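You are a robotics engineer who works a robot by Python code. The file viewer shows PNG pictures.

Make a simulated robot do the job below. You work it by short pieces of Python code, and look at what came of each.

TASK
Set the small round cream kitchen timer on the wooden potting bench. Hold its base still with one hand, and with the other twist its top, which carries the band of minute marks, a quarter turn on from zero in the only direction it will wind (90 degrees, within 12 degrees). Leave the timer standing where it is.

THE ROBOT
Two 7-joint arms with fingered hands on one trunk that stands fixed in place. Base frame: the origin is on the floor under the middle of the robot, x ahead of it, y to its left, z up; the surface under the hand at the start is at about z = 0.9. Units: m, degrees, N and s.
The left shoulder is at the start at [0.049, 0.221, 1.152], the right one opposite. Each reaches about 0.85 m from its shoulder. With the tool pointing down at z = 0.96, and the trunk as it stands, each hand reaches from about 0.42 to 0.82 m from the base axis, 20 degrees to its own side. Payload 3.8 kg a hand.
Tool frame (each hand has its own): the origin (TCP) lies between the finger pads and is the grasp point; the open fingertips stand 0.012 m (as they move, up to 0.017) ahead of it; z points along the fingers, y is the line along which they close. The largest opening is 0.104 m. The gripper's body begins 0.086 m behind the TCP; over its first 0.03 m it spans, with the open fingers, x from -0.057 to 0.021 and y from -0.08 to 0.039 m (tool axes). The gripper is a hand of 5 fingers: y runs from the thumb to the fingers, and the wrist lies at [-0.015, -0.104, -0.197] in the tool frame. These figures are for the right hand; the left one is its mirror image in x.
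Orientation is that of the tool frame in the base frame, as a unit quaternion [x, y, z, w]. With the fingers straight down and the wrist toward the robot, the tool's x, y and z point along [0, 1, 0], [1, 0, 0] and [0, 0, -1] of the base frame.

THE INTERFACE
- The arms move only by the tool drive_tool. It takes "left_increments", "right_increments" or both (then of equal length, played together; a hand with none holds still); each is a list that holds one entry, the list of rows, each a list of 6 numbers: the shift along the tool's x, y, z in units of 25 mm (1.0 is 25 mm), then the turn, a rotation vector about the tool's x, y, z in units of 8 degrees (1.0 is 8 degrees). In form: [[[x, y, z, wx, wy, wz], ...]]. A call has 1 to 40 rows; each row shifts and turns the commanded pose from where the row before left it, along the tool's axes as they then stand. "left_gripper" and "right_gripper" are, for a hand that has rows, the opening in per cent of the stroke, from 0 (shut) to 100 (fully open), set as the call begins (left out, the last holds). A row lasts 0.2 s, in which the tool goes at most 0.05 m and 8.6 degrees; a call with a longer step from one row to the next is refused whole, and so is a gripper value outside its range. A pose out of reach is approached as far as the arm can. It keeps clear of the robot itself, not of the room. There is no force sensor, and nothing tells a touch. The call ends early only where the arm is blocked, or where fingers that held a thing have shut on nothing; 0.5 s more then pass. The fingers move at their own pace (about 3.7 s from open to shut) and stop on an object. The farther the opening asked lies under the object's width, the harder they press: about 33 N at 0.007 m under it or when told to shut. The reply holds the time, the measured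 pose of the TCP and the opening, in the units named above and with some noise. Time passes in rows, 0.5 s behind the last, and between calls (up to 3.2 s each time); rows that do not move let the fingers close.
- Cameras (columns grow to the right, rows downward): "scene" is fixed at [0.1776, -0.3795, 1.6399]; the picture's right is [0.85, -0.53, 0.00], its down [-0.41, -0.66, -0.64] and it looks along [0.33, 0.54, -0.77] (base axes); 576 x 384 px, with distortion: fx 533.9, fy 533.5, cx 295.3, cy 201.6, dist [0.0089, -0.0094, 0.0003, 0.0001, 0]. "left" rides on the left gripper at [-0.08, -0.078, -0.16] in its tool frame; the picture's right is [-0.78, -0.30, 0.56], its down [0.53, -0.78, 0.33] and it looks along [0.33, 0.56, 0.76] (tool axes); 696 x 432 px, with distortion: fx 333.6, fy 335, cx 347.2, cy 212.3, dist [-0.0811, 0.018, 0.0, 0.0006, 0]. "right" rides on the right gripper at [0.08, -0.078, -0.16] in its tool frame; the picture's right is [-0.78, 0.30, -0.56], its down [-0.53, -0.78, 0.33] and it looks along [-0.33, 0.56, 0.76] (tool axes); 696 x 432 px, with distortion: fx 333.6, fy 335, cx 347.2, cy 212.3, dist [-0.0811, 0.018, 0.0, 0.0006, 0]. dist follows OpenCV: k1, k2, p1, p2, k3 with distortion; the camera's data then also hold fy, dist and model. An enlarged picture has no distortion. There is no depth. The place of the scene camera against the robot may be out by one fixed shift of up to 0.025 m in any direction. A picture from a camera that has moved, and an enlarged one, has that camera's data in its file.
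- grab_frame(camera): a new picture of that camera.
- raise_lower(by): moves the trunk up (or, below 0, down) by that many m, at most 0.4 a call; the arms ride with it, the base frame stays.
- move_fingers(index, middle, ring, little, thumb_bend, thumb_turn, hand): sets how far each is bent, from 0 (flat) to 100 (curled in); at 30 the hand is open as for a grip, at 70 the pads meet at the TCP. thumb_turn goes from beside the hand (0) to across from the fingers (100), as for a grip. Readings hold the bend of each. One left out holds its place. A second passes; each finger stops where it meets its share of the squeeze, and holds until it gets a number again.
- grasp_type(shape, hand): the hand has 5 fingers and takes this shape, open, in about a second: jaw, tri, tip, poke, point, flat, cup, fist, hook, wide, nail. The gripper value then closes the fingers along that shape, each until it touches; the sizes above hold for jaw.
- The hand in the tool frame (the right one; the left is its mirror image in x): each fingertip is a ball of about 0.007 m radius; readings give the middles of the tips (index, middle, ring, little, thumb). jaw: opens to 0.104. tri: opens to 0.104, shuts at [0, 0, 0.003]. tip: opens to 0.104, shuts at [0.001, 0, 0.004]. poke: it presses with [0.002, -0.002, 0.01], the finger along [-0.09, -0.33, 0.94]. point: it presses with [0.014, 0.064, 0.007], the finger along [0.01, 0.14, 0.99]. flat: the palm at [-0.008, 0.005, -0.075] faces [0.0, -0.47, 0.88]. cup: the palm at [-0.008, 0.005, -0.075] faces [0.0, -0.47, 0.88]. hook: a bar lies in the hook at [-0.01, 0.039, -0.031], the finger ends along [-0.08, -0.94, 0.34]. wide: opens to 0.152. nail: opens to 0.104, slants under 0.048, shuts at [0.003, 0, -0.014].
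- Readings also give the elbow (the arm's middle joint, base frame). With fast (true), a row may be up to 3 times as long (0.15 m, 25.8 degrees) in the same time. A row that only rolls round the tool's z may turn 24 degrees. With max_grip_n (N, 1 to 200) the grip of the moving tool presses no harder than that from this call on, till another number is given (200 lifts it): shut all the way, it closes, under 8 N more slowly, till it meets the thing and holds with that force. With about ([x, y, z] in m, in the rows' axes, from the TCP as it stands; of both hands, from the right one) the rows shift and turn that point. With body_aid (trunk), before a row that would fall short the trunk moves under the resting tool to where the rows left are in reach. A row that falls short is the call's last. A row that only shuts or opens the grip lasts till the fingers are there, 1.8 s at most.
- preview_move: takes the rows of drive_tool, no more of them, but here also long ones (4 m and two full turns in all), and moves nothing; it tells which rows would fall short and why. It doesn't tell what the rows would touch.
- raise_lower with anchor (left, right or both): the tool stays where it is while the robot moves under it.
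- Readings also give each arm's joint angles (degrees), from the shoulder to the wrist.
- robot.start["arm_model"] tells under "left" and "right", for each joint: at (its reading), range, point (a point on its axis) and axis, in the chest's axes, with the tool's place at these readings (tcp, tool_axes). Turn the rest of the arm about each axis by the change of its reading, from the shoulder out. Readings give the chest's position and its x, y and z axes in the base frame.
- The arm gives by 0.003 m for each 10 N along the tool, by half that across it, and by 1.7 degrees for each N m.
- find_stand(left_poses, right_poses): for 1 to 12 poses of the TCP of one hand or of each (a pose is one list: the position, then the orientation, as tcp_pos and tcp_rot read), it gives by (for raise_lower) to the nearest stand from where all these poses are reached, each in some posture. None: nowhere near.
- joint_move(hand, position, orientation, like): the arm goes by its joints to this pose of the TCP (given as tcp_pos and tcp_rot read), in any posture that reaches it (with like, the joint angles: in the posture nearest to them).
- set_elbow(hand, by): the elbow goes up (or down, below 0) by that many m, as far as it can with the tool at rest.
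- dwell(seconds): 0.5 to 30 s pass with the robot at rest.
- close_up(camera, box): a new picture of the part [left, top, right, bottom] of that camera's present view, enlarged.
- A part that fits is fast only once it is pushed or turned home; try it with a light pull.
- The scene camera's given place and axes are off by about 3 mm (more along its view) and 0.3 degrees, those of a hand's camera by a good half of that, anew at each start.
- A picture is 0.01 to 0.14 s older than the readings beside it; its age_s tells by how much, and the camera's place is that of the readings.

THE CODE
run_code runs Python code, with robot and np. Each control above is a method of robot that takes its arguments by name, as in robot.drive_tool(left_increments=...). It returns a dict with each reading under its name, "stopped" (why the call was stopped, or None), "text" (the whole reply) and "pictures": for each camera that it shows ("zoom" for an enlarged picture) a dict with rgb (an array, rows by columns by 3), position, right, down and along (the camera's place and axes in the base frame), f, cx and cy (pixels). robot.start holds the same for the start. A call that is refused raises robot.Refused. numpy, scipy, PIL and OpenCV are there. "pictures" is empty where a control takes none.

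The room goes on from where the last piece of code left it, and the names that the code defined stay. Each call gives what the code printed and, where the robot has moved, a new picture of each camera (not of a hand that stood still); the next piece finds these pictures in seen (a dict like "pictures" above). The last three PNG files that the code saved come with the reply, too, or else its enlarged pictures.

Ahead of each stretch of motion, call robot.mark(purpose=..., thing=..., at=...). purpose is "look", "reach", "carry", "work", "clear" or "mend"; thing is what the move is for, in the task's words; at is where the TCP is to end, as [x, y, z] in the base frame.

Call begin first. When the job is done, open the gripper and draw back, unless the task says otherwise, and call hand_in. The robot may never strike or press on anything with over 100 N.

Request:
begin()

```text
The code runs in /workdir/runs/start0.
t: 0.0
left_tcp_pos: [0.5434, 0.1494, 1.1096]
left_tcp_rot: [0.707, 0.707, 0.0, 0.0]
left_finger_gap: 0.1037
left_shape: jaw
left_bend: [30.0, 30.0, 30.0, 30.0, 30.0, 97.0]
left_fingertips: [[-0.0064, 0.0575, 0.0035], [0.0113, 0.0595, 0.0042], [0.0276, 0.0596, 0.0002], [0.0434, 0.0565, -0.0187], [-0.0003, -0.0586, 0.0019]]
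left_joint angles: [71.9, 25.3, -28.9, 105.6, 37.7, -115.1, 36.3]
left_elbow: [0.3006, 0.3335, 1.0572]
right_tcp_pos: [0.4949, -0.3446, 1.1628]
right_tcp_rot: [0.708, 0.707, 0.0, 0.0]
right_finger_gap: 0.1036
right_shape: jaw
right_bend: [30.0, 30.0, 30.0, 30.0, 30.0, 97.0]
right_fingertips: [[0.0059, 0.0582, 0.0033], [-0.011, 0.0592, 0.0039], [-0.0285, 0.0588, 0.0002], [-0.0438, 0.0574, -0.0191], [0.0003, -0.0585, 0.0024]]
right_joint angles: [0.9, 116.0, 27.4, 105.5, 103.8, -67.0, 28.1]
right_elbow: [0.093, -0.4753, 1.2894]
trunk travel left (down, up): [-0.23, 0.227]
chest position: [0.0098, 0.0, 1.1581]
chest axes: [[0.9908, -0.0002, -0.1357], [0.0002, 1.0, 0.0001], [0.1357, -0.0001, 0.9908]]
at 0 s; pictures: scene, right, left
```

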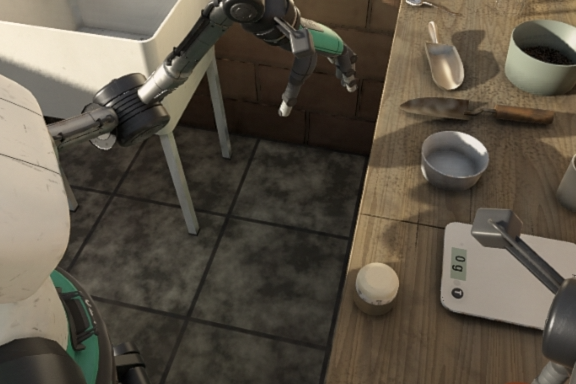

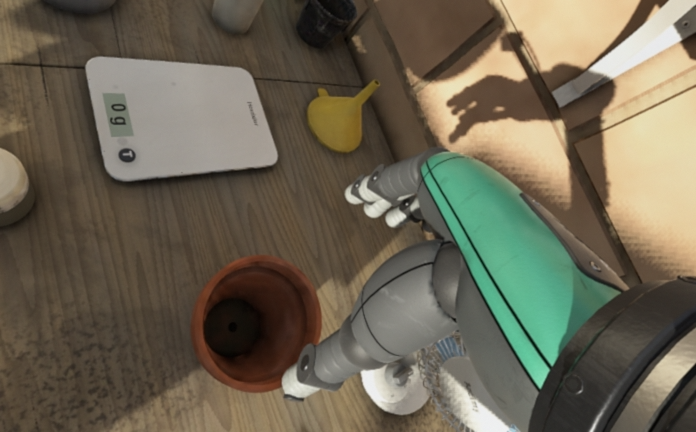

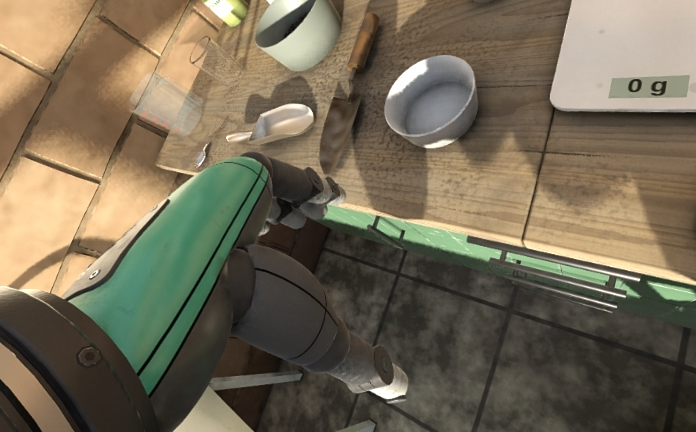

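```python
import json
from PIL import Image
s=robot.start
print(s.keys())
print(json.dumps(s['arm_model'],default=lambda o:o.tolist()))
for k,p in s['pictures'].items():
    print(k,{a:(b if a!='rgb' else b.shape) for a,b in p.items()})
z=robot.close_up(camera='scene',box=[330,250,426,326])
print(z['text'])
p=z['pictures']['zoom']; print({a:(b if a!='rgb' else b.shape) for a,b in p.items()})
Image.fromarray(p['rgb']).save('z1.png')
Z1=p
z=robot.close_up(camera='right',box=[0,130,130,240])
p=z['pictures']['zoom']; print({a:(b if a!='rgb' else b.shape) for a,b in p.items()})
Image.fromarray(p['rgb']).save('z2.png')
Z2=p
```

```text
dict_keys(['stopped', 'text', 't', 'left_tcp_pos', 'left_tcp_rot', 'left_finger_gap', 'left_shape', 'left_bend', 'left_fingertips', 'left_joint angles', 'left_elbow', 'right_tcp_pos', 'right_tcp_rot', 'right_finger_gap', 'right_shape', 'right_bend', 'right_fingertips', 'right_joint angles', 'right_elbow', 'trunk travel left (down, up)', 'chest position', 'chest axes', 'pictures', 'arm_model'])
{"left": {"at": [71.91, 25.31, -28.91, 105.62, 37.67, -115.08, 36.3], "range": [[-66.0, 170.0], [-23.0, 147.0], [-147.0, 147.0], [2.0, 144.0], [-164.0, 164.0], [-115.0, 115.0], [-172.0, 172.0]], "point": [[0.0397, 0.1521, 0.0002], [0.0397, 0.2212, 0.0002], [0.115, 0.2586, -0.0244], [0.3045, 0.3331, -0.059], [0.3557, 0.2855, 0.0247], [0.4047, 0.166, 0.2065], [0.4434, 0.166, 0.1675]], "axis": [[0.0, -1.0, 0.0001], [0.3103, 0.0, 0.9506], [-0.8594, -0.4275, 0.2806], [0.2057, -0.7914, -0.5757], [-0.2194, 0.536, -0.8152], [-0.42, -0.8061, -0.4169], [-0.7045, 0.0, 0.7097]], "slides": [false, false, false, false, false, false, false], "tcp": [0.5349, 0.151, 0.0252], "tool_axes": [[-0.0001, 1.0, -0.0002], [0.9908, 0.0001, 0.1356], [0.1356, -0.0001, -0.9908]]}, "right":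 {"at": [0.88, 116.03, 27.39, 105.48, 103.83, -67.02, 28.14], "range": [[-66.0, 170.0], [-23.0, 147.0], [-147.0, 147.0], [2.0, 144.0], [-164.0, 164.0], [-115.0, 115.0], [-172.0, 172.0]], "point": [[0.0397, -0.152, 0.0002], [0.0397, -0.221, 0.0002], [0.0391, -0.2998, 0.0387], [0.0637, -0.4775, 0.141], [0.1598, -0.4559, 0.1878], [0.3497, -0.359, 0.2536], [0.3884, -0.359, 0.2145]], "axis": [[0.0, -1.0, 0.0001], [-0.9999, 0.0, -0.0156], [-0.0069, -0.8985, 0.4388], [-0.4725, 0.3897, 0.7905], [0.8512, 0.4343, 0.2947], [0.3349, -0.8817, 0.3324], [0.7044, 0.0, -0.7098]], "slides": [false, false, false, false, false, false, false], "tcp": [0.4799, -0.344, 0.0723], "tool_axes": [[-0.0001, 1.0, -0.0001], [0.9908, 0.0001, 0.1354], [0.1354, -0.0001, -0.9908]]}}
scene {'position': array([ 0.1776, -0.3795,  1.6399]), 'right': array([ 0.8503, -0.5263,  0.    ]), 'down': array([-0.4061, -0.6561, -0.6361]), 'along': array([ 0.3348,  0.5408, -0.7716]), 'f': 533.9, 'cx': 295.3, 'cy': 201.6, 'fy': 533.5, 'dist': array([ 0.0089, -0.0094,  0.0003,  0.0001,  0.    ]), 'model': 'radial', 'age_s': 0.124, 'rgb': (384, 576, 3)}
right {'position': array([ 0.4179, -0.2639,  1.3219]), 'right': array([ 0.2954, -0.7762,  0.5571]), 'down': array([-0.777 , -0.5345, -0.3325]), 'along': array([ 0.5558, -0.3346, -0.7609]), 'f': 333.6, 'cx': 347.2, 'cy': 212.3, 'fy': 335.0, 'dist': array([-0.0811,  0.018 ,  0.    ,  0.0006,  0.    ]), 'model': 'radial', 'age_s': 0.112, 'rgb': (432, 696, 3)}
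left {'position': array([0.4662, 0.0716, 1.2689]), 'right': array([-0.2962, -0.7764, -0.5564]), 'down': array([-0.7767,  0.5348, -0.3328]), 'along': array([ 0.5558,  0.3335, -0.7614]), 'f': 333.6, 'cx': 347.2, 'cy': 212.3, 'fy': 335.0, 'dist': array([-0.0811,  0.018 ,  0.    ,  0.0006,  0.    ]), 'model': 'radial', 'age_s': 0.111, 'rgb': (432, 696, 3)}
5.06 times; it has an f, cx and cy of its own
{'position': array([ 0.1776, -0.3795,  1.6399]), 'right': array([ 0.8503, -0.5263,  0.    ]), 'down': array([-0.4061, -0.6561, -0.6361]), 'along': array([ 0.3348,  0.5408, -0.7716]), 'f': 2699.2, 'cx': -129.9, 'cy': -244.9, 'age_s': 0.124, 'rgb': (384, 576, 3)}
{'position': array([ 0.4179, -0.2639,  1.3219]), 'right': array([ 0.2954, -0.7762,  0.5571]), 'down': array([-0.777 , -0.5345, -0.3325]), 'along': array([ 0.5558, -0.3346, -0.7609]), 'f': 1219.4, 'cx': 1421.2, 'cy': 324.9, 'age_s': 0.112, 'rgb': (434, 696, 3)}
at 0 s; pictures: z1.png, z2.png
```

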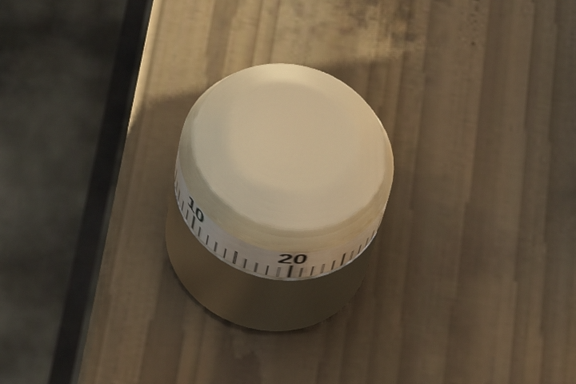

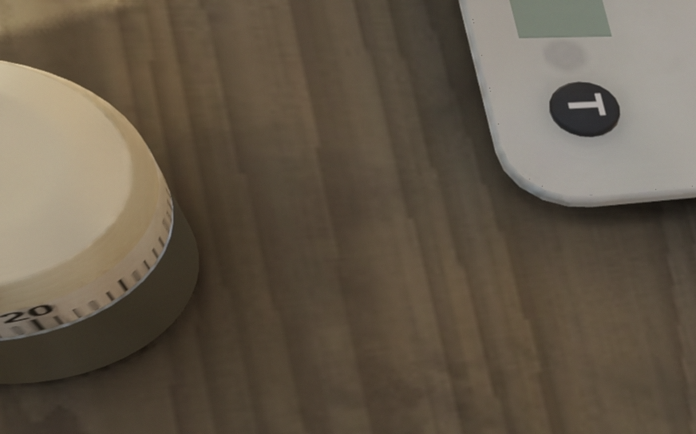

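```python
def cu(cam,box,name=None):
    z=robot.close_up(camera=cam,box=box)
    p=z['pictures']['zoom']
    if name: Image.fromarray(p['rgb']).save(name)
    return p
A1=cu('scene',[420,215,570,325],'a1.png')
A2=cu('right',[60,45,230,195],'a2.png')
A3=cu('left',[520,20,696,135],'a3.png')
```

```text
at 0 s; pictures: a1.png, a2.png, a3.png
```

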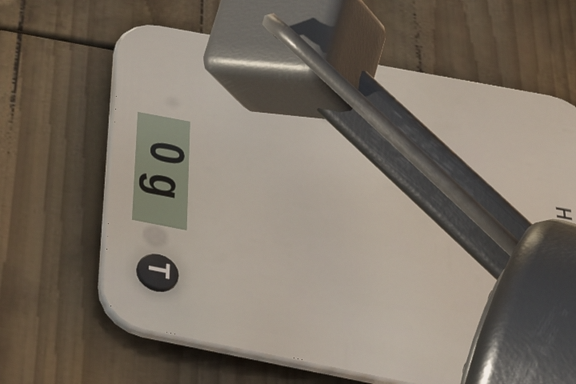

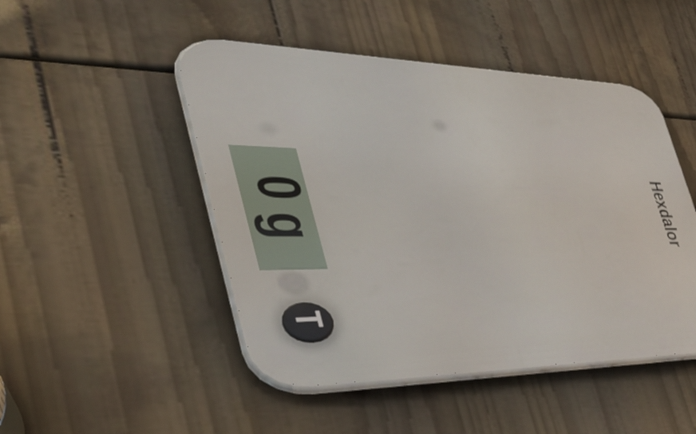

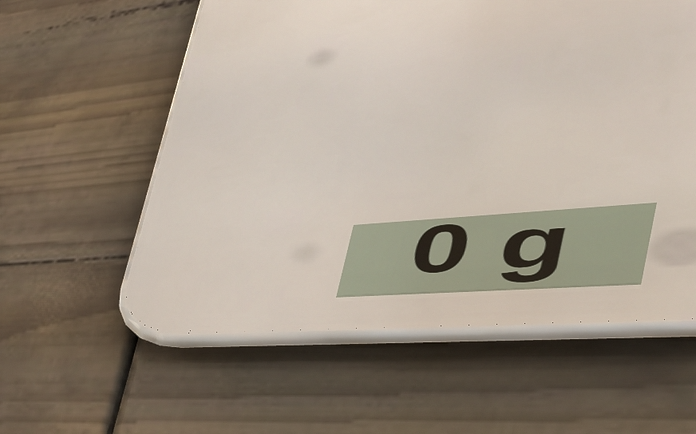

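```python
import cv2
from scipy.spatial.transform import Rotation as Rot
from scipy.optimize import least_squares
def ray(p,u,v):
    if 'dist' in p:
        K=np.array([[p['f'],0,p['cx']],[0,p['fy'],p['cy']],[0,0,1]])
        x,y=cv2.undistortPoints(np.array([[[u,v]]],float),K,np.array(p['dist']))[0,0]
    else:
        x=(u-p['cx'])/p['f'];y=(v-p['cy'])/p['f']
    d=p['right']*x+p['down']*y+p['along']
    return np.array(p['position']),d/np.linalg.norm(d)
def proj(p,X,shift=np.zeros(3)):
    X=np.atleast_2d(X)-p['position']-shift
    c=np.stack([X@p['right'],X@p['down'],X@p['along']],1)
    if 'dist' in p:
        K=np.array([[p['f'],0,p['cx']],[0,p['fy'],p['cy']],[0,0,1]])
        return cv2.projectPoints(c,np.zeros(3),np.zeros(3),K,np.array(p['dist']))[0][:,0]
    return np.stack([c[:,0]/c[:,2]*p['f']+p['cx'],c[:,1]/c[:,2]*p['f']+p['cy']],1)
def tri(rs):
    A=np.zeros((3,3));b=np.zeros(3)
    for o,d in rs:
        M=np.eye(3)-np.outer(d,d);A+=M;b+=M@o
    X=np.linalg.solve(A,b)
    return X,[np.linalg.norm(np.cross(X-o,d)) for o,d in rs]
np.set_printoptions(precision=4,suppress=True,linewidth=160)
pts=[((137.5,112),(228.5,144.5),(336,297)),((190.5,121.5),(295,148),(354,225)),((187,229.5),(327.5,268.5),(657,202.5)),((132,219),(259.5,270),(641,284))]
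XS=[]
for a,b,c in pts:
    X,e=tri([ray(A2,*b),ray(A3,*c)])
    o,d=ray(A1,*a)
    off=(X-o)-d*((X-o)@d)
    XS.append(X)
    print(X,e,off)
B1=cu('scene',[345,120,495,240],'a1.png')
B2=cu('right',[0,0,130,100],'a2.png')
B3=cu('left',[440,90,660,260],'a3.png')
```

```text
[ 0.653  -0.0871  0.9186] [np.float64(0.0011003312698788042), np.float64(0.0011003312698788157)] [-0.0037  0.0037 -0.001 ]
[ 0.6694 -0.1038  0.919 ] [np.float64(0.0011953575859056462), np.float64(0.0011953575859055534)] [-0.0041  0.0043 -0.0012]
[ 0.6271 -0.1461  0.9193] [np.float64(0.0009612536972206491), np.float64(0.0009612536972206268)] [-0.0042  0.0044 -0.0012]
[ 0.6104 -0.1293  0.9191] [np.float64(0.0009890827059947727), np.float64(0.0009890827059945604)] [-0.004   0.0041 -0.001 ]
at 0 s; pictures: a1.png, a2.png, a3.png
```

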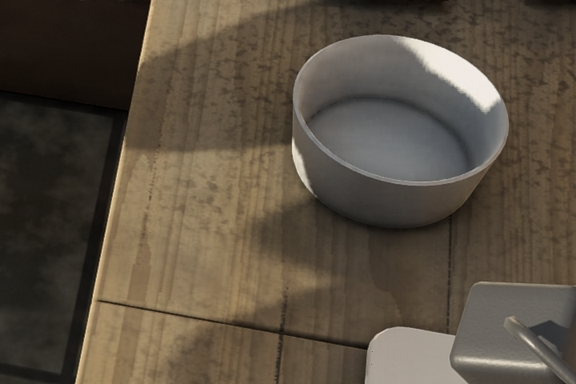

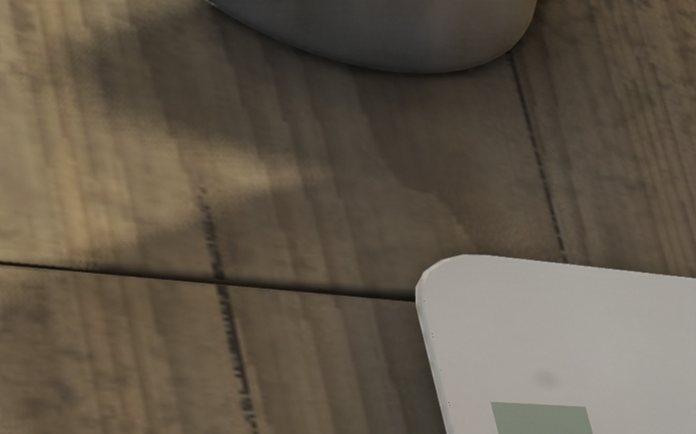

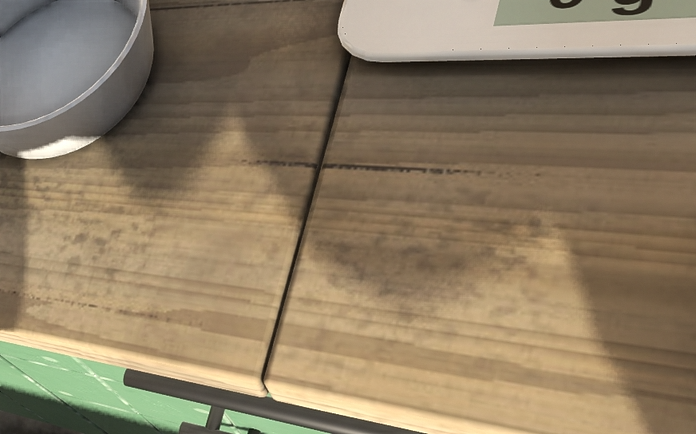

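```python
X,e=tri([ray(B2,221,282),ray(B3,319.5,166)]);print(X,e)
o,d=ray(B1,280.5,333);print((X-o)-d*((X-o)@d))
SH=np.array([-0.004,0.0041,-0.001])
def onz(p,u,v,z,sh=np.zeros(3)):
    o,d=ray(p,u,v);o=o+sh
    return o+d*(z-o[2])/d[2]
zb=X[2]
print('edge',onz(B1,99,300,zb,SH),onz(B3,264,380,zb))
S0=s['pictures']['scene']
for uv in [(323,383),(360,213),(401,0)]: print(onz(S0,*uv,zb,SH))
# 20 tick bottom
o1,d1=ray(Z1,290,279);
print('20 tick',tri([(o1+SH,d1),ray(Z2,42,331)]))
T1=cu('scene',[345,255,409,322])
im=Image.fromarray(T1['rgb']);print(im.size,T1['f'])
a=np.array(im).astype(float); a=255*(a/255)**0.6
Image.fromarray(a.astype(np.uint8)).resize((im.size[0]*2,im.size[1]*2),Image.LANCZOS).save('a1.png')
T2=cu('right',[0,140,60,235])
im=Image.fromarray(T2['rgb']);print(im.size,T2['f'])
a=np.array(im).astype(float); a=255*(a/255)**0.6
Image.fromarray(a.astype(np.uint8)).resize((im.size[0]*2,im.size[1]*2),Image.LANCZOS).save('a2.png')
```

```text
[ 0.6499 -0.0126  0.8986] [np.float64(0.0012187926372836761), np.float64(0.0012187926372837546)]
[-0.0031  0.0026 -0.0007]
edge [0.5784 0.059  0.8986] [0.5788 0.0582 0.8986]
[ 0.3542 -0.1575  0.8986]
[0.5782 0.0611 0.8986]
[1.0877 0.5779 0.8986]
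20 tick (array([ 0.478 , -0.1151,  0.9374]), [np.float64(0.0004176377685795402), np.float64(0.00041763776857960745)])
(576, 384) 3058.6
(696, 434) 1413.6
at 0 s; pictures: a1.png, a2.png
```

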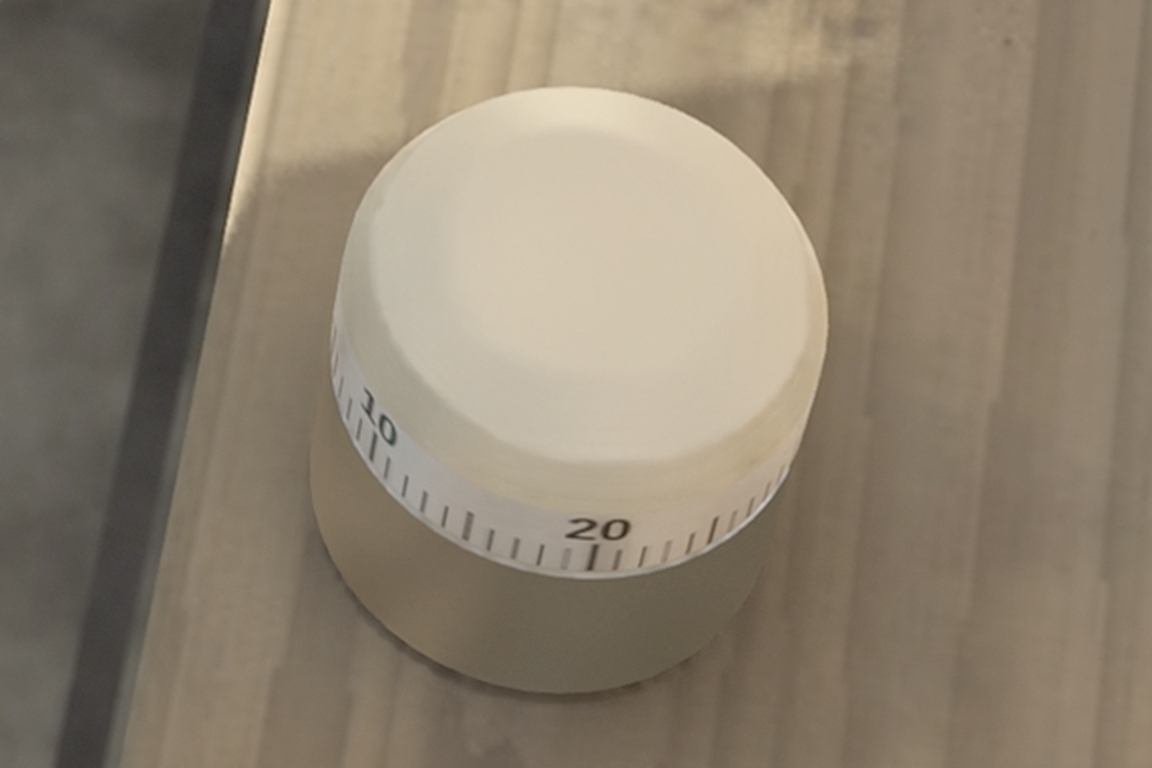

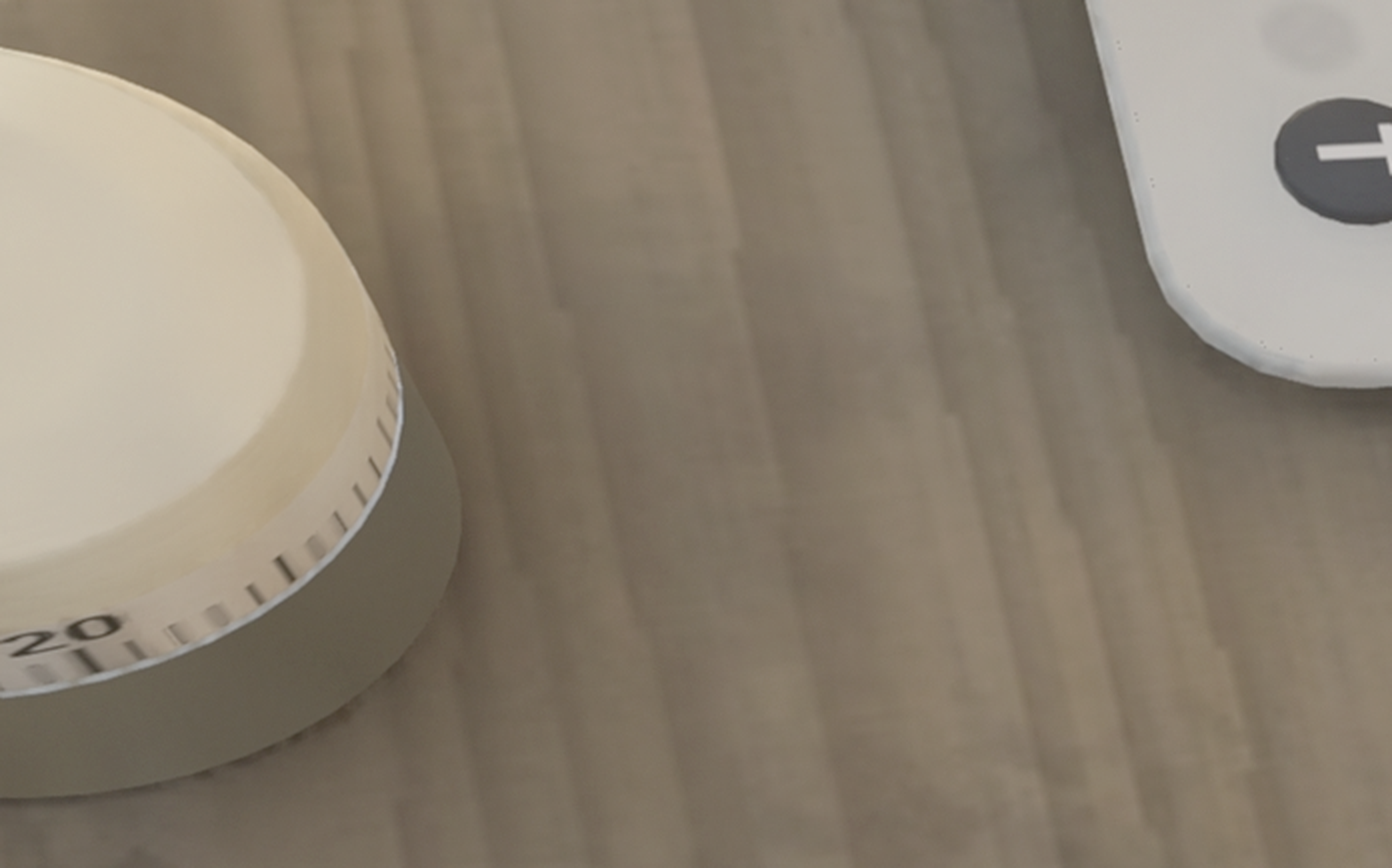

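```python
bot1=np.array([(311,480),(322,535),(355,595),(400,640),(470,678),(550,693),(630,683),(700,650),(750,595)])/2
band1=np.array([(333,385),(345,425),(372,470),(410,510),(468,548),(530,571),(592,578),(650,570),(712,548),(760,510),(785,478)])/2
bot2=np.array([(461,510),(445,590),(400,660),(330,715),(250,755),(150,785),(30,798)])/2
band2=np.array([(403,400),(392,465),(360,527),(300,585),(220,637),(110,677),(10,697)])/2
th=np.linspace(0,2*np.pi,1441)
def circ(c,r,z): return np.stack([c[0]+r*np.cos(th),c[1]+r*np.sin(th),z+0*th],1)
def dist(P,Q): return np.min(np.linalg.norm(P[:,None]-Q[None],axis=2),1)
def res(v):
    c=v[:2];rb,rt,z0,z1=v[2:6]
    return np.r_[dist(bot1,proj(T1,circ(c,rb,z0),SH)),dist(band1,proj(T1,circ(c,rt,z1),SH)),dist(bot2,proj(T2,circ(c,rb,z0))),dist(band2,proj(T2,circ(c,rt,z1)))]
r=least_squares(res,[0.5,-0.09,0.032,0.032,0.9,0.937],x_scale=0.001,diff_step=1e-4)
print(r.x,np.abs(r.fun).max())
v=r.x
for name,uv in [('10',(372,466)),('15',(468,545)),('20',(592,574)),('25',(711,544))]:
    P=onz(T1,uv[0]/2,uv[1]/2,v[5]+0.0005,SH);print(name,np.degrees(np.arctan2(P[1]-v[1],P[0]-v[0])))
im=cv2.resize((255*(T1['rgb']/255.)**0.6).astype(np.uint8),None,fx=2,fy=2,interpolation=cv2.INTER_CUBIC)
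for rr,zz,col in [(v[2],v[4],(255,0,0)),(v[3],v[5],(0,255,0)),(v[3],v[5]+0.014,(0,0,255)),(v[3]-0.001,v[5]+0.022,(255,0,255)),(v[3]-0.004,v[5]+0.028,(0,255,255)),(v[3]*0.6,v[5]+0.034,(255,255,0))]:
    for q in proj(T1,circ(v[:2],rr,zz),SH)[::12]*2: cv2.circle(im,tuple(int(x) for x in q),1,col,-1)
Image.fromarray(im).save('a1.png')
im=cv2.resize((255*(T2['rgb']/255.)**0.6).astype(np.uint8),None,fx=2,fy=2,interpolation=cv2.INTER_CUBIC)
for rr,zz,col in [(v[2],v[4],(255,0,0)),(v[3],v[5],(0,255,0)),(v[3],v[5]+0.014,(0,0,255)),(v[3]-0.001,v[5]+0.022,(255,0,255)),(v[3]-0.004,v[5]+0.028,(0,255,255)),(v[3]*0.6,v[5]+0.034,(255,255,0))]:
    for q in proj(T2,circ(v[:2],rr,zz))[::12]*2: cv2.circle(im,tuple(int(x) for x in q),1,col,-1)
Image.fromarray(im[:,:700]).save('a2.png')
```

```text
[ 0.4955 -0.0878  0.031   0.0313  0.9021  0.9343] 1.4277760812255735
10 178.09128985759193
15 -151.5148930091956
20 -121.47771149613753
25 -91.06611230087339
at 0 s; pictures: a1.png, a2.png
```

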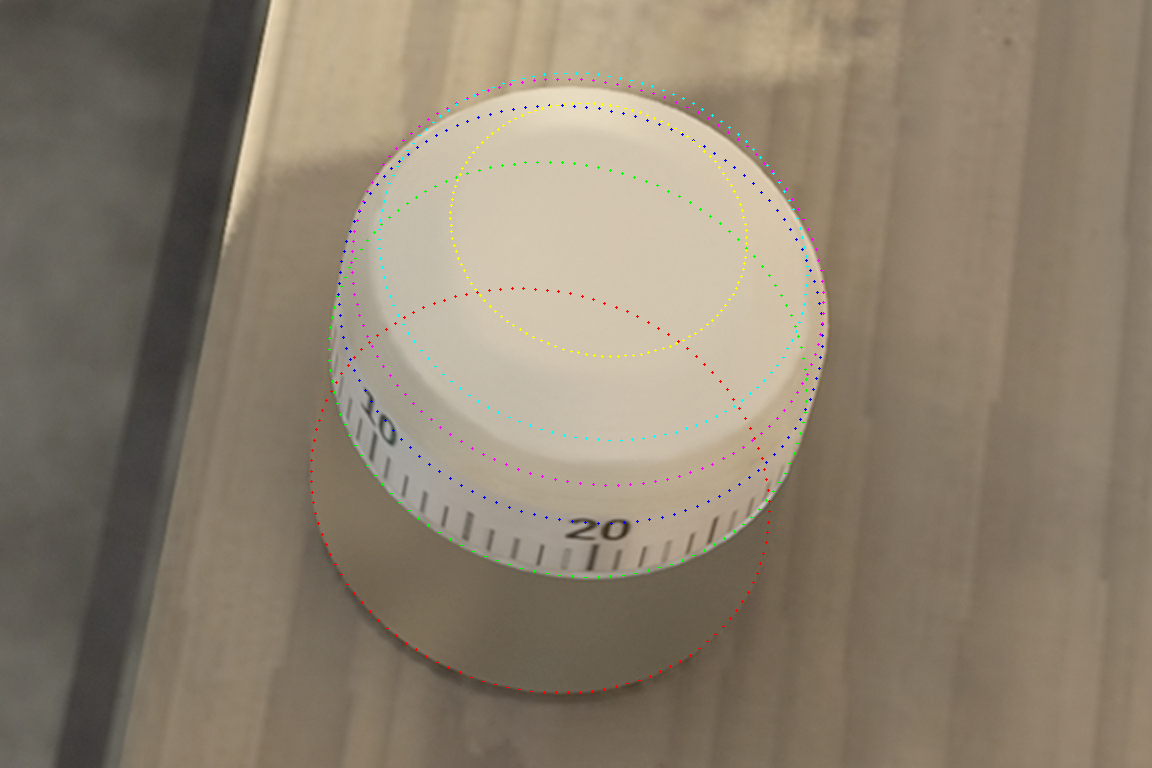

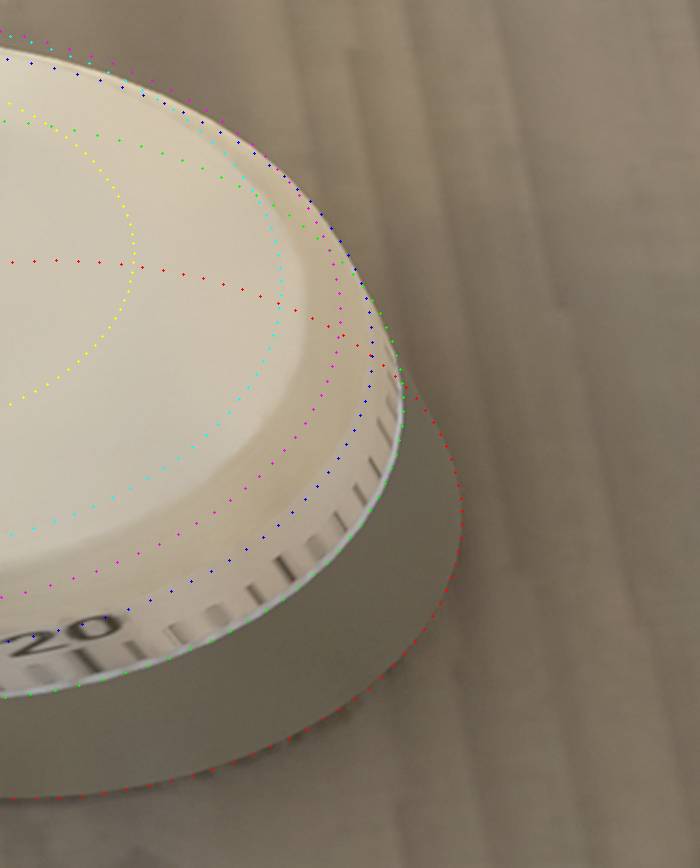

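```python
C=np.array([0.4955,-0.0878])
def gam(a,g=0.65): return (255*(a/255.)**g).astype(np.uint8)
H1=cu('scene',[190,0,380,127]);Image.fromarray(gam(H1['rgb'])).resize((1152,768),Image.LANCZOS).save('a1.png')
H2=cu('left',[440,200,696,360]);Image.fromarray(gam(H2['rgb'])).save('a2.png')
Image.fromarray(gam(S0['rgb'])).resize((1152,768),Image.LANCZOS).save('a3.png')
```

```text
at 0 s; pictures: a1.png, a2.png, a3.png
```

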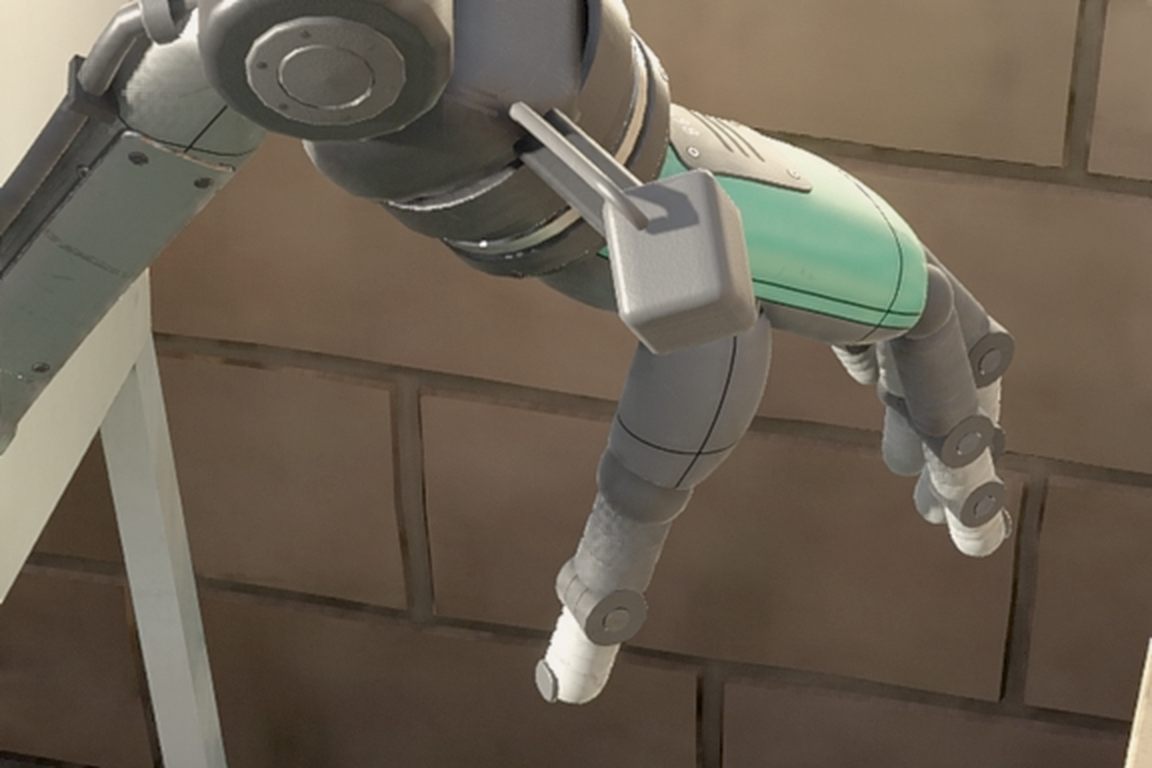

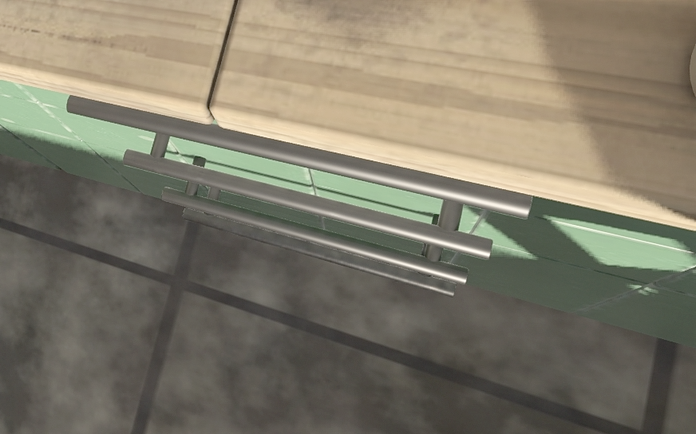

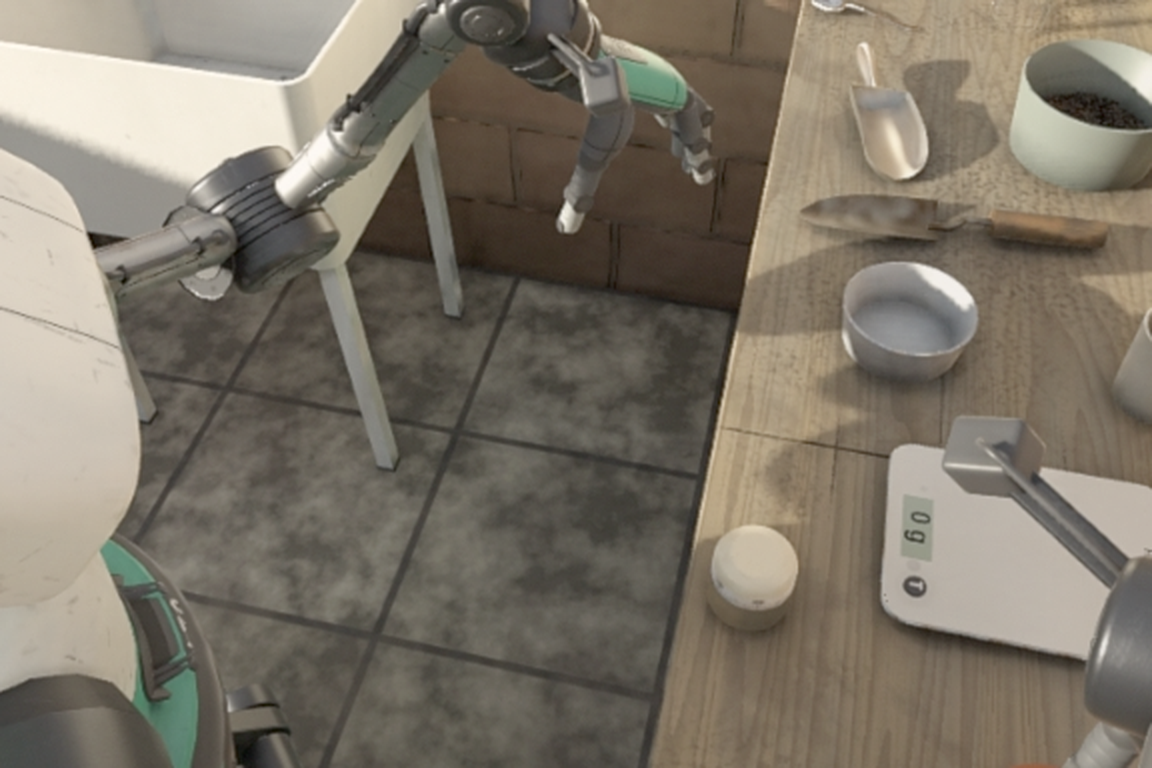

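```python
AM=s['arm_model']
state=dict(s)
def fk(hand,q,st=None):
    st=st or state
    m=AM[hand];P=np.array(m['point'],float);A=np.array(m['axis'],float);A/=np.linalg.norm(A,axis=1)[:,None]
    R=np.eye(3);t=np.zeros(3);pts=[]
    for i in range(7):
        pts.append(R@P[i]+t)
        Ri=Rot.from_rotvec(A[i]*np.radians(q[i]-m['at'][i])).as_matrix()
        t=R@(P[i]-Ri@P[i])+t;R=R@Ri
    Rc=np.array(st['chest axes']).T;pc=np.array(st['chest position'])
    return Rc@(R@np.array(m['tcp'])+t)+pc,Rc@R@np.array(m['tool_axes']).T,np.array(pts)@Rc.T+pc
for h in('left','right'):
    p,R,pts=fk(h,s[h+'_joint angles']);print(p,R.round(2).tolist(),pts[3])
def ik(hand,p,R,q0,w=0.0002):
    m=AM[hand];lo,hi=np.array(m['range']).T
    q0=np.clip(q0,lo+0.01,hi-0.01)
    def f(q):
        a,b,_=fk(hand,q)
        return np.r_[(a-p)*10,Rot.from_matrix(b@R.T).as_rotvec()*2,(q-q0)*w]
    r=least_squares(f,q0,bounds=(lo,hi))
    return r.x,np.linalg.norm(r.fun[:6])
def Rleft(az,tilt,roll=0):
    a=np.radians(az);t=np.radians(tilt)
    z=np.array([np.cos(a)*np.cos(t),np.sin(a)*np.cos(t),-np.sin(t)]);y=np.array([-np.sin(a),np.cos(a),0]);x=np.cross(y,z)
    return np.stack([x,y,z],1)@Rot.from_euler('z',roll,degrees=True).as_matrix()
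def Rright(phi):
    a=np.radians(phi);y=np.array([np.cos(a),np.sin(a),0]);z=np.array([0,0,-1.]);return np.stack([np.cross(y,z),y,z],1)
rng=np.random.default_rng(0)
for az,tilt in[(-18,10),(-25,15),(-35,20)]:
    print('left',az,tilt)
    for q0 in [s['left_joint angles'],[40,20,60,90,0,60,0],[40,20,-60,90,0,-60,0],[60,40,-80,90,90,-60,0],[60,40,-80,90,-90,60,0]]:
        q,e=ik('left',np.r_[C,0.918],Rleft(az,tilt),np.array(q0,float))
        pts=fk('left',q)[2]
        print(q.round(0),round(e,4),'elbow',pts[3],'wrist',pts[5])
q=np.array(s['right_joint angles'])
for phi in[0,30,60,90,110,90,60,30,0,-20]:
    q,e=ik('right',np.r_[C,0.95],Rright(phi),q);pts=fk('right',q)[2]
    print(phi,q.round(0),round(e,4),'elbow',pts[3],'wrist',pts[5])
```

```text
[0.5432 0.1509 1.1103] [[0.0, 1.0, -0.0], [1.0, -0.0, -0.0], [-0.0, -0.0, -1.0]] [0.3036 0.333  1.0583]
[ 0.4951 -0.3441  1.1647] [[-0.0, 1.0, 0.0], [1.0, 0.0, -0.0], [-0.0, 0.0, -1.0]] [ 0.0919 -0.4776  1.289 ]
left -18 10
[  45.    1.  -82.   94.  -47. -105.  169.] 0.0003 elbow [0.2284 0.1992 0.9215] wrist [ 0.276  -0.1263  0.9375]
[ -1. -23. -44.  94.  83.  62. -25.] 0.0002 elbow [0.0301 0.0881 0.892 ] wrist [ 0.276  -0.1263  0.9375]
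[ 26.  -4. -65.  94. -67. -90. 159.] 0.0003 elbow [0.1504 0.173  0.8816] wrist [ 0.276  -0.1263  0.9375]
[  0. -22. -45.  94.  85.  63. -25.] 0.0002 elbow [0.0362 0.0941 0.8887] wrist [ 0.276  -0.1262  0.9375]
[  94.  -11. -124.   94. -157.  115.   36.] 0.0002 elbow [0.3301 0.1429 1.1194] wrist [ 0.276  -0.1263  0.9375]
left -25 15
[ 42.   6. -78. 101. -44. -98. 161.] 0.0003 elbow [0.2184 0.2215 0.9131] wrist [ 0.2752 -0.1003  0.9546]
[ -5. -23. -42. 101.  91.  53. -39.] 0.0003 elbow [0.0125 0.0888 0.8936] wrist [ 0.2751 -0.1003  0.9545]
[ 21.  -3. -60. 101. -64. -81. 149.] 0.0003 elbow [0.1276 0.1825 0.8727] wrist [ 0.2752 -0.1003  0.9546]
[ -2. -20. -44. 101.  95.  57. -38.] 0.0002 elbow [0.0251 0.1026 0.8855] wrist [ 0.2751 -0.1002  0.9546]
[  94.   -3. -121.  101. -164.  110.   28.] 0.0001 elbow [0.3375 0.1792 1.1173] wrist [ 0.2751 -0.1003  0.9546]
left -35 20
[ 37.  11. -71. 109. -40. -87. 149.] 0.0003 elbow [0.1984 0.2473 0.9015] wrist [ 0.2796 -0.0641  0.9714]
[ -4. -19. -41. 109. 111.  50. -58.] 0.0004 elbow [0.0142 0.11   0.8835] wrist [ 0.2795 -0.0641  0.9713]
[ 12.  -3. -51. 109. -58. -67. 132.] 0.0003 elbow [0.0871 0.1809 0.8647] wrist [ 0.2796 -0.064   0.9714]
[  7.  -7. -48. 109. 118.  63. -51.] 0.0003 elbow [0.0647 0.1621 0.8658] wrist [ 0.2795 -0.0641  0.9713]
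[ 100.    2. -123.  109. -164.  100.   25.] 0.0002 elbow [0.3423 0.2074 1.147 ] wrist [ 0.2796 -0.0641  0.9714]
0 [-42. 147.  47. 120.  68. -54.  93.] 0.0002 elbow [ 0.2592 -0.362   1.3019] wrist [ 0.391  -0.1027  1.1473]
30 [-43. 138.  45. 118.  77. -35.  53.] 0.0002 elbow [ 0.2421 -0.4002  1.2827] wrist [ 0.4125 -0.153   1.1473]
60 [-59. 130.  62. 109. 106. -39.  -9.] 0.0003 elbow [ 0.2457 -0.4279  1.2218] wrist [ 0.4563 -0.1858  1.1473]
90 [-66. 135.  68.  95. 131. -54. -56.] 0.0002 elbow [ 0.2689 -0.4085  1.2053] wrist [ 0.5106 -0.1923  1.1472]
110 [-66. 142.  66.  85. 141. -66. -79.] 0.0001 elbow [ 0.2899 -0.3789  1.2104] wrist [ 0.5454 -0.1809  1.1472]
90 [-60. 137.  60.  95. 137. -51. -59.] 0.0001 elbow [ 0.2687 -0.4018  1.2256] wrist [ 0.5106 -0.1923  1.1472]
60 [-40. 142.  38. 109. 132. -25. -24.] 0.0002 elbow [ 0.2433 -0.3883  1.2961] wrist [ 0.4563 -0.1858  1.1472]
30 [-39. 142.  40. 118.  79. -31.  54.] 0.0005 elbow [ 0.24   -0.3875  1.3014] wrist [ 0.4126 -0.153   1.1473]
0 [-42. 147.  47. 120.  68. -54.  93.] 0.0001 elbow [ 0.2592 -0.362   1.3019] wrist [ 0.391  -0.1027  1.1472]
-20 [-56. 147.  62. 117.  67. -77. 107.] 0.0001 elbow [ 0.2869 -0.3584  1.2568] wrist [ 0.3922 -0.0661  1.1472]
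at 0 s; pictures: none, as the robot has not moved
```

```python
def pose(h,st=None):
    st=st or state
    return np.array(st[h+'_tcp_pos']),Rot.from_quat(st[h+'_tcp_rot']).as_matrix()
pL,RL=pose('left')
def ontoolx(p,u,v,x,sh):
    o,d=ray(p,u,v);o=RL.T@(o+sh-pL);d=RL.T@d
    return o+d*(x-o[0])/d[0]
tips=np.array(s['left_fingertips'])
print(proj(H1,tips@RL.T+pL,SH)*2)
for n,uv,x in[('MCP',(925,300),-0.012),('PIP',(967,441),-0.018),('DIP',(984,503),-0.015),('tip',(978,530),-0.0064),('tIP',(616,617),-0.009),('tMCP',(645,480),0),('ttip',(577,675),0),('mPIP',(990,358),0.0)]:
    print(n,ontoolx(H1,uv[0]/2,uv[1]/2,x,SH))
L0=s['pictures']['left']
HL=cu('left',[220,130,460,420]);Image.fromarray(gam(HL['rgb'])).resize((1392,868),Image.LANCZOS).save('a1.png')
HR=cu('right',[260,130,520,420]);Image.fromarray(gam(HR['rgb'])).resize((1392,868),Image.LANCZOS).save('a2.png')
print(proj(HL,tips@RL.T+pL)*2)
```

```text
[[988.3683 542.9002]
 [954.8133 505.7614]
 [920.4441 460.2071]
 [880.9115 373.0048]
 [591.9294 682.2329]]
MCP [-0.012   0.0263 -0.0845]
PIP [-0.018   0.038  -0.0437]
DIP [-0.015   0.0477 -0.019 ]
tip [-0.0064  0.0537 -0.0022]
tIP [-0.009  -0.0567 -0.0241]
tMCP [ 0.     -0.043  -0.0531]
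ttip [ 0.     -0.0626 -0.002 ]
mPIP [ 0.      0.0572 -0.0495]
[[697.7336 188.6856]
 [639.7422 224.7028]
 [578.4986 255.3085]
 [476.1869 275.9037]
 [864.7147 733.4321]]
at 0 s; pictures: a1.png, a2.png
```

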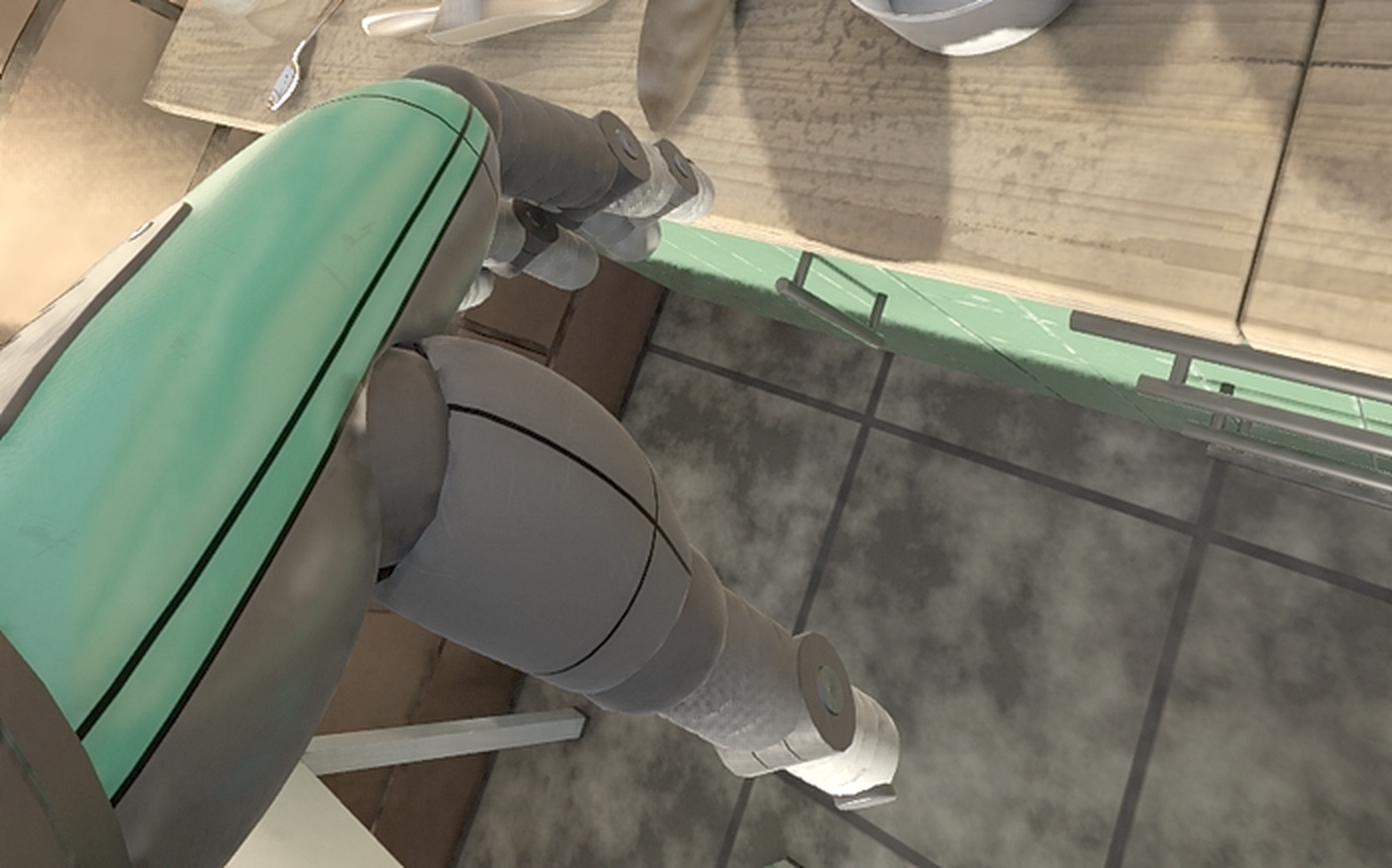

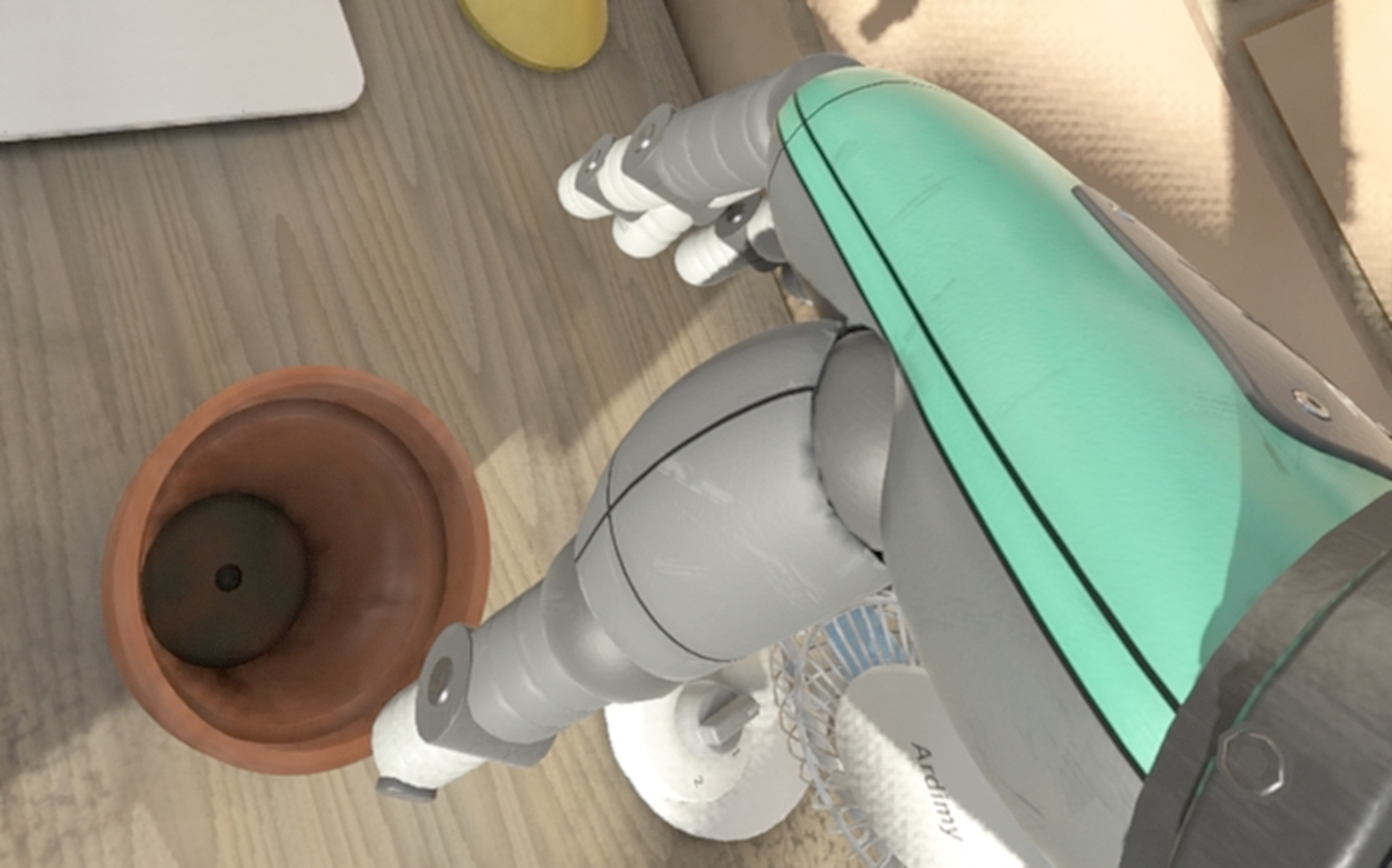

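```python
from scipy.spatial.transform import Slerp
def rows_from(p0,R0,poses):
    rows=[]
    for p,R in poses:
        rows.append(np.r_[R0.T@(p-p0)/0.025,np.degrees(Rot.from_matrix(R0.T@R).as_rotvec())/8].tolist())
        p0,R0=p,R
    return rows
def ease(t,a=0.2):
    t=np.clip(t,0,1);v=1/(1-a)
    return np.where(t<a,v*t*t/(2*a),np.where(t>1-a,1-v*(1-t)**2/(2*a),v*(t-a/2)))
def bez(P,u):
    P=[np.array(x,float) for x in P]
    while len(P)>1: P=[a*(1-u)+b*u for a,b in zip(P[:-1],P[1:])]
    return P[0]
def path(P,R0,R1,n,rot_end=1.0):
    sl=Slerp([0,1],Rot.from_matrix([R0,R1]))
    return [(bez(P,float(ease(i/n))),sl(float(ease(i/n/rot_end))).as_matrix()) for i in range(1,n+1)]
def maxstep(rows):
    r=np.array(rows);return (np.linalg.norm(r[:,:3],axis=1).max()*25).round(1),(np.linalg.norm(r[:,3:],axis=1).max()*8).round(1)
NB=np.array([-0.6995,0.7146,0]);E0=np.array([0.5785,0.0588,0.9])
RG=Rleft(-22,15);PG=np.r_[C,0.915]
PRE=PG-0.05*np.r_[RG[:2,2],0]+np.array([0,0.005,0.035])
ps=path([pL,[0.47,0.02,1.02],PRE],RL,RG,18)+path([PRE,PG],RG,RG,6)
rows=rows_from(pL,RL,ps);print(maxstep(rows))
r=robot.preview_move(left_increments=[rows]);print(r['text'])
pR,RR=pose('right')
for ph in (90,75,60):
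    top=np.r_[C,1.0];g=np.r_[C,0.95]
    ps=path([pR,[0.495,-0.12,1.12],top],RR,Rright(ph),15)+path([top,g],Rright(ph),Rright(ph),4)+path([g,g],Rright(ph),Rright(ph-95),15)
    rows=rows_from(pR,RR,ps);print(maxstep(rows))
    r=robot.preview_move(right_increments=[rows]);print(r['text'])
```

```text
(np.float64(22.4), np.float64(6.8))
every row is in reach
left fingertips at the last pose, as now bent (base frame): [[0.521, -0.034, 0.92], [0.518, -0.032, 0.903], [0.511, -0.028, 0.888], [0.489, -0.022, 0.878], [0.475, -0.142, 0.914]]
(np.float64(33.4), np.float64(7.9))
every row is in reach
right fingertips at the last pose, as now bent (base frame): [[0.553, -0.086, 0.948], [0.553, -0.103, 0.947], [0.551, -0.12, 0.951], [0.548, -0.135, 0.97], [0.436, -0.082, 0.949]]
(np.float64(33.4), np.float64(7.9))
every row is in reach
right fingertips at the last pose, as now bent (base frame): [[0.552, -0.101, 0.948], [0.547, -0.118, 0.947], [0.541, -0.134, 0.951], [0.534, -0.147, 0.97], [0.44, -0.067, 0.949]]
(np.float64(33.4), np.float64(7.9))
right hand would fall short: row 33 (row 33: joint 1, 2 at its end (1 is at the shoulder); short by 0.001 m and 4.0 degrees; another posture of the arm reaches the last pose; with body_aid the robot looks for a place from which the rows are in reach)
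right fingertips at the last pose, as now bent (base frame): [[0.546, -0.116, 0.948], [0.537, -0.13, 0.947], [0.527, -0.144, 0.951], [0.517, -0.155, 0.97], [0.447, -0.054, 0.949]]
at 0 s; pictures: scene
```

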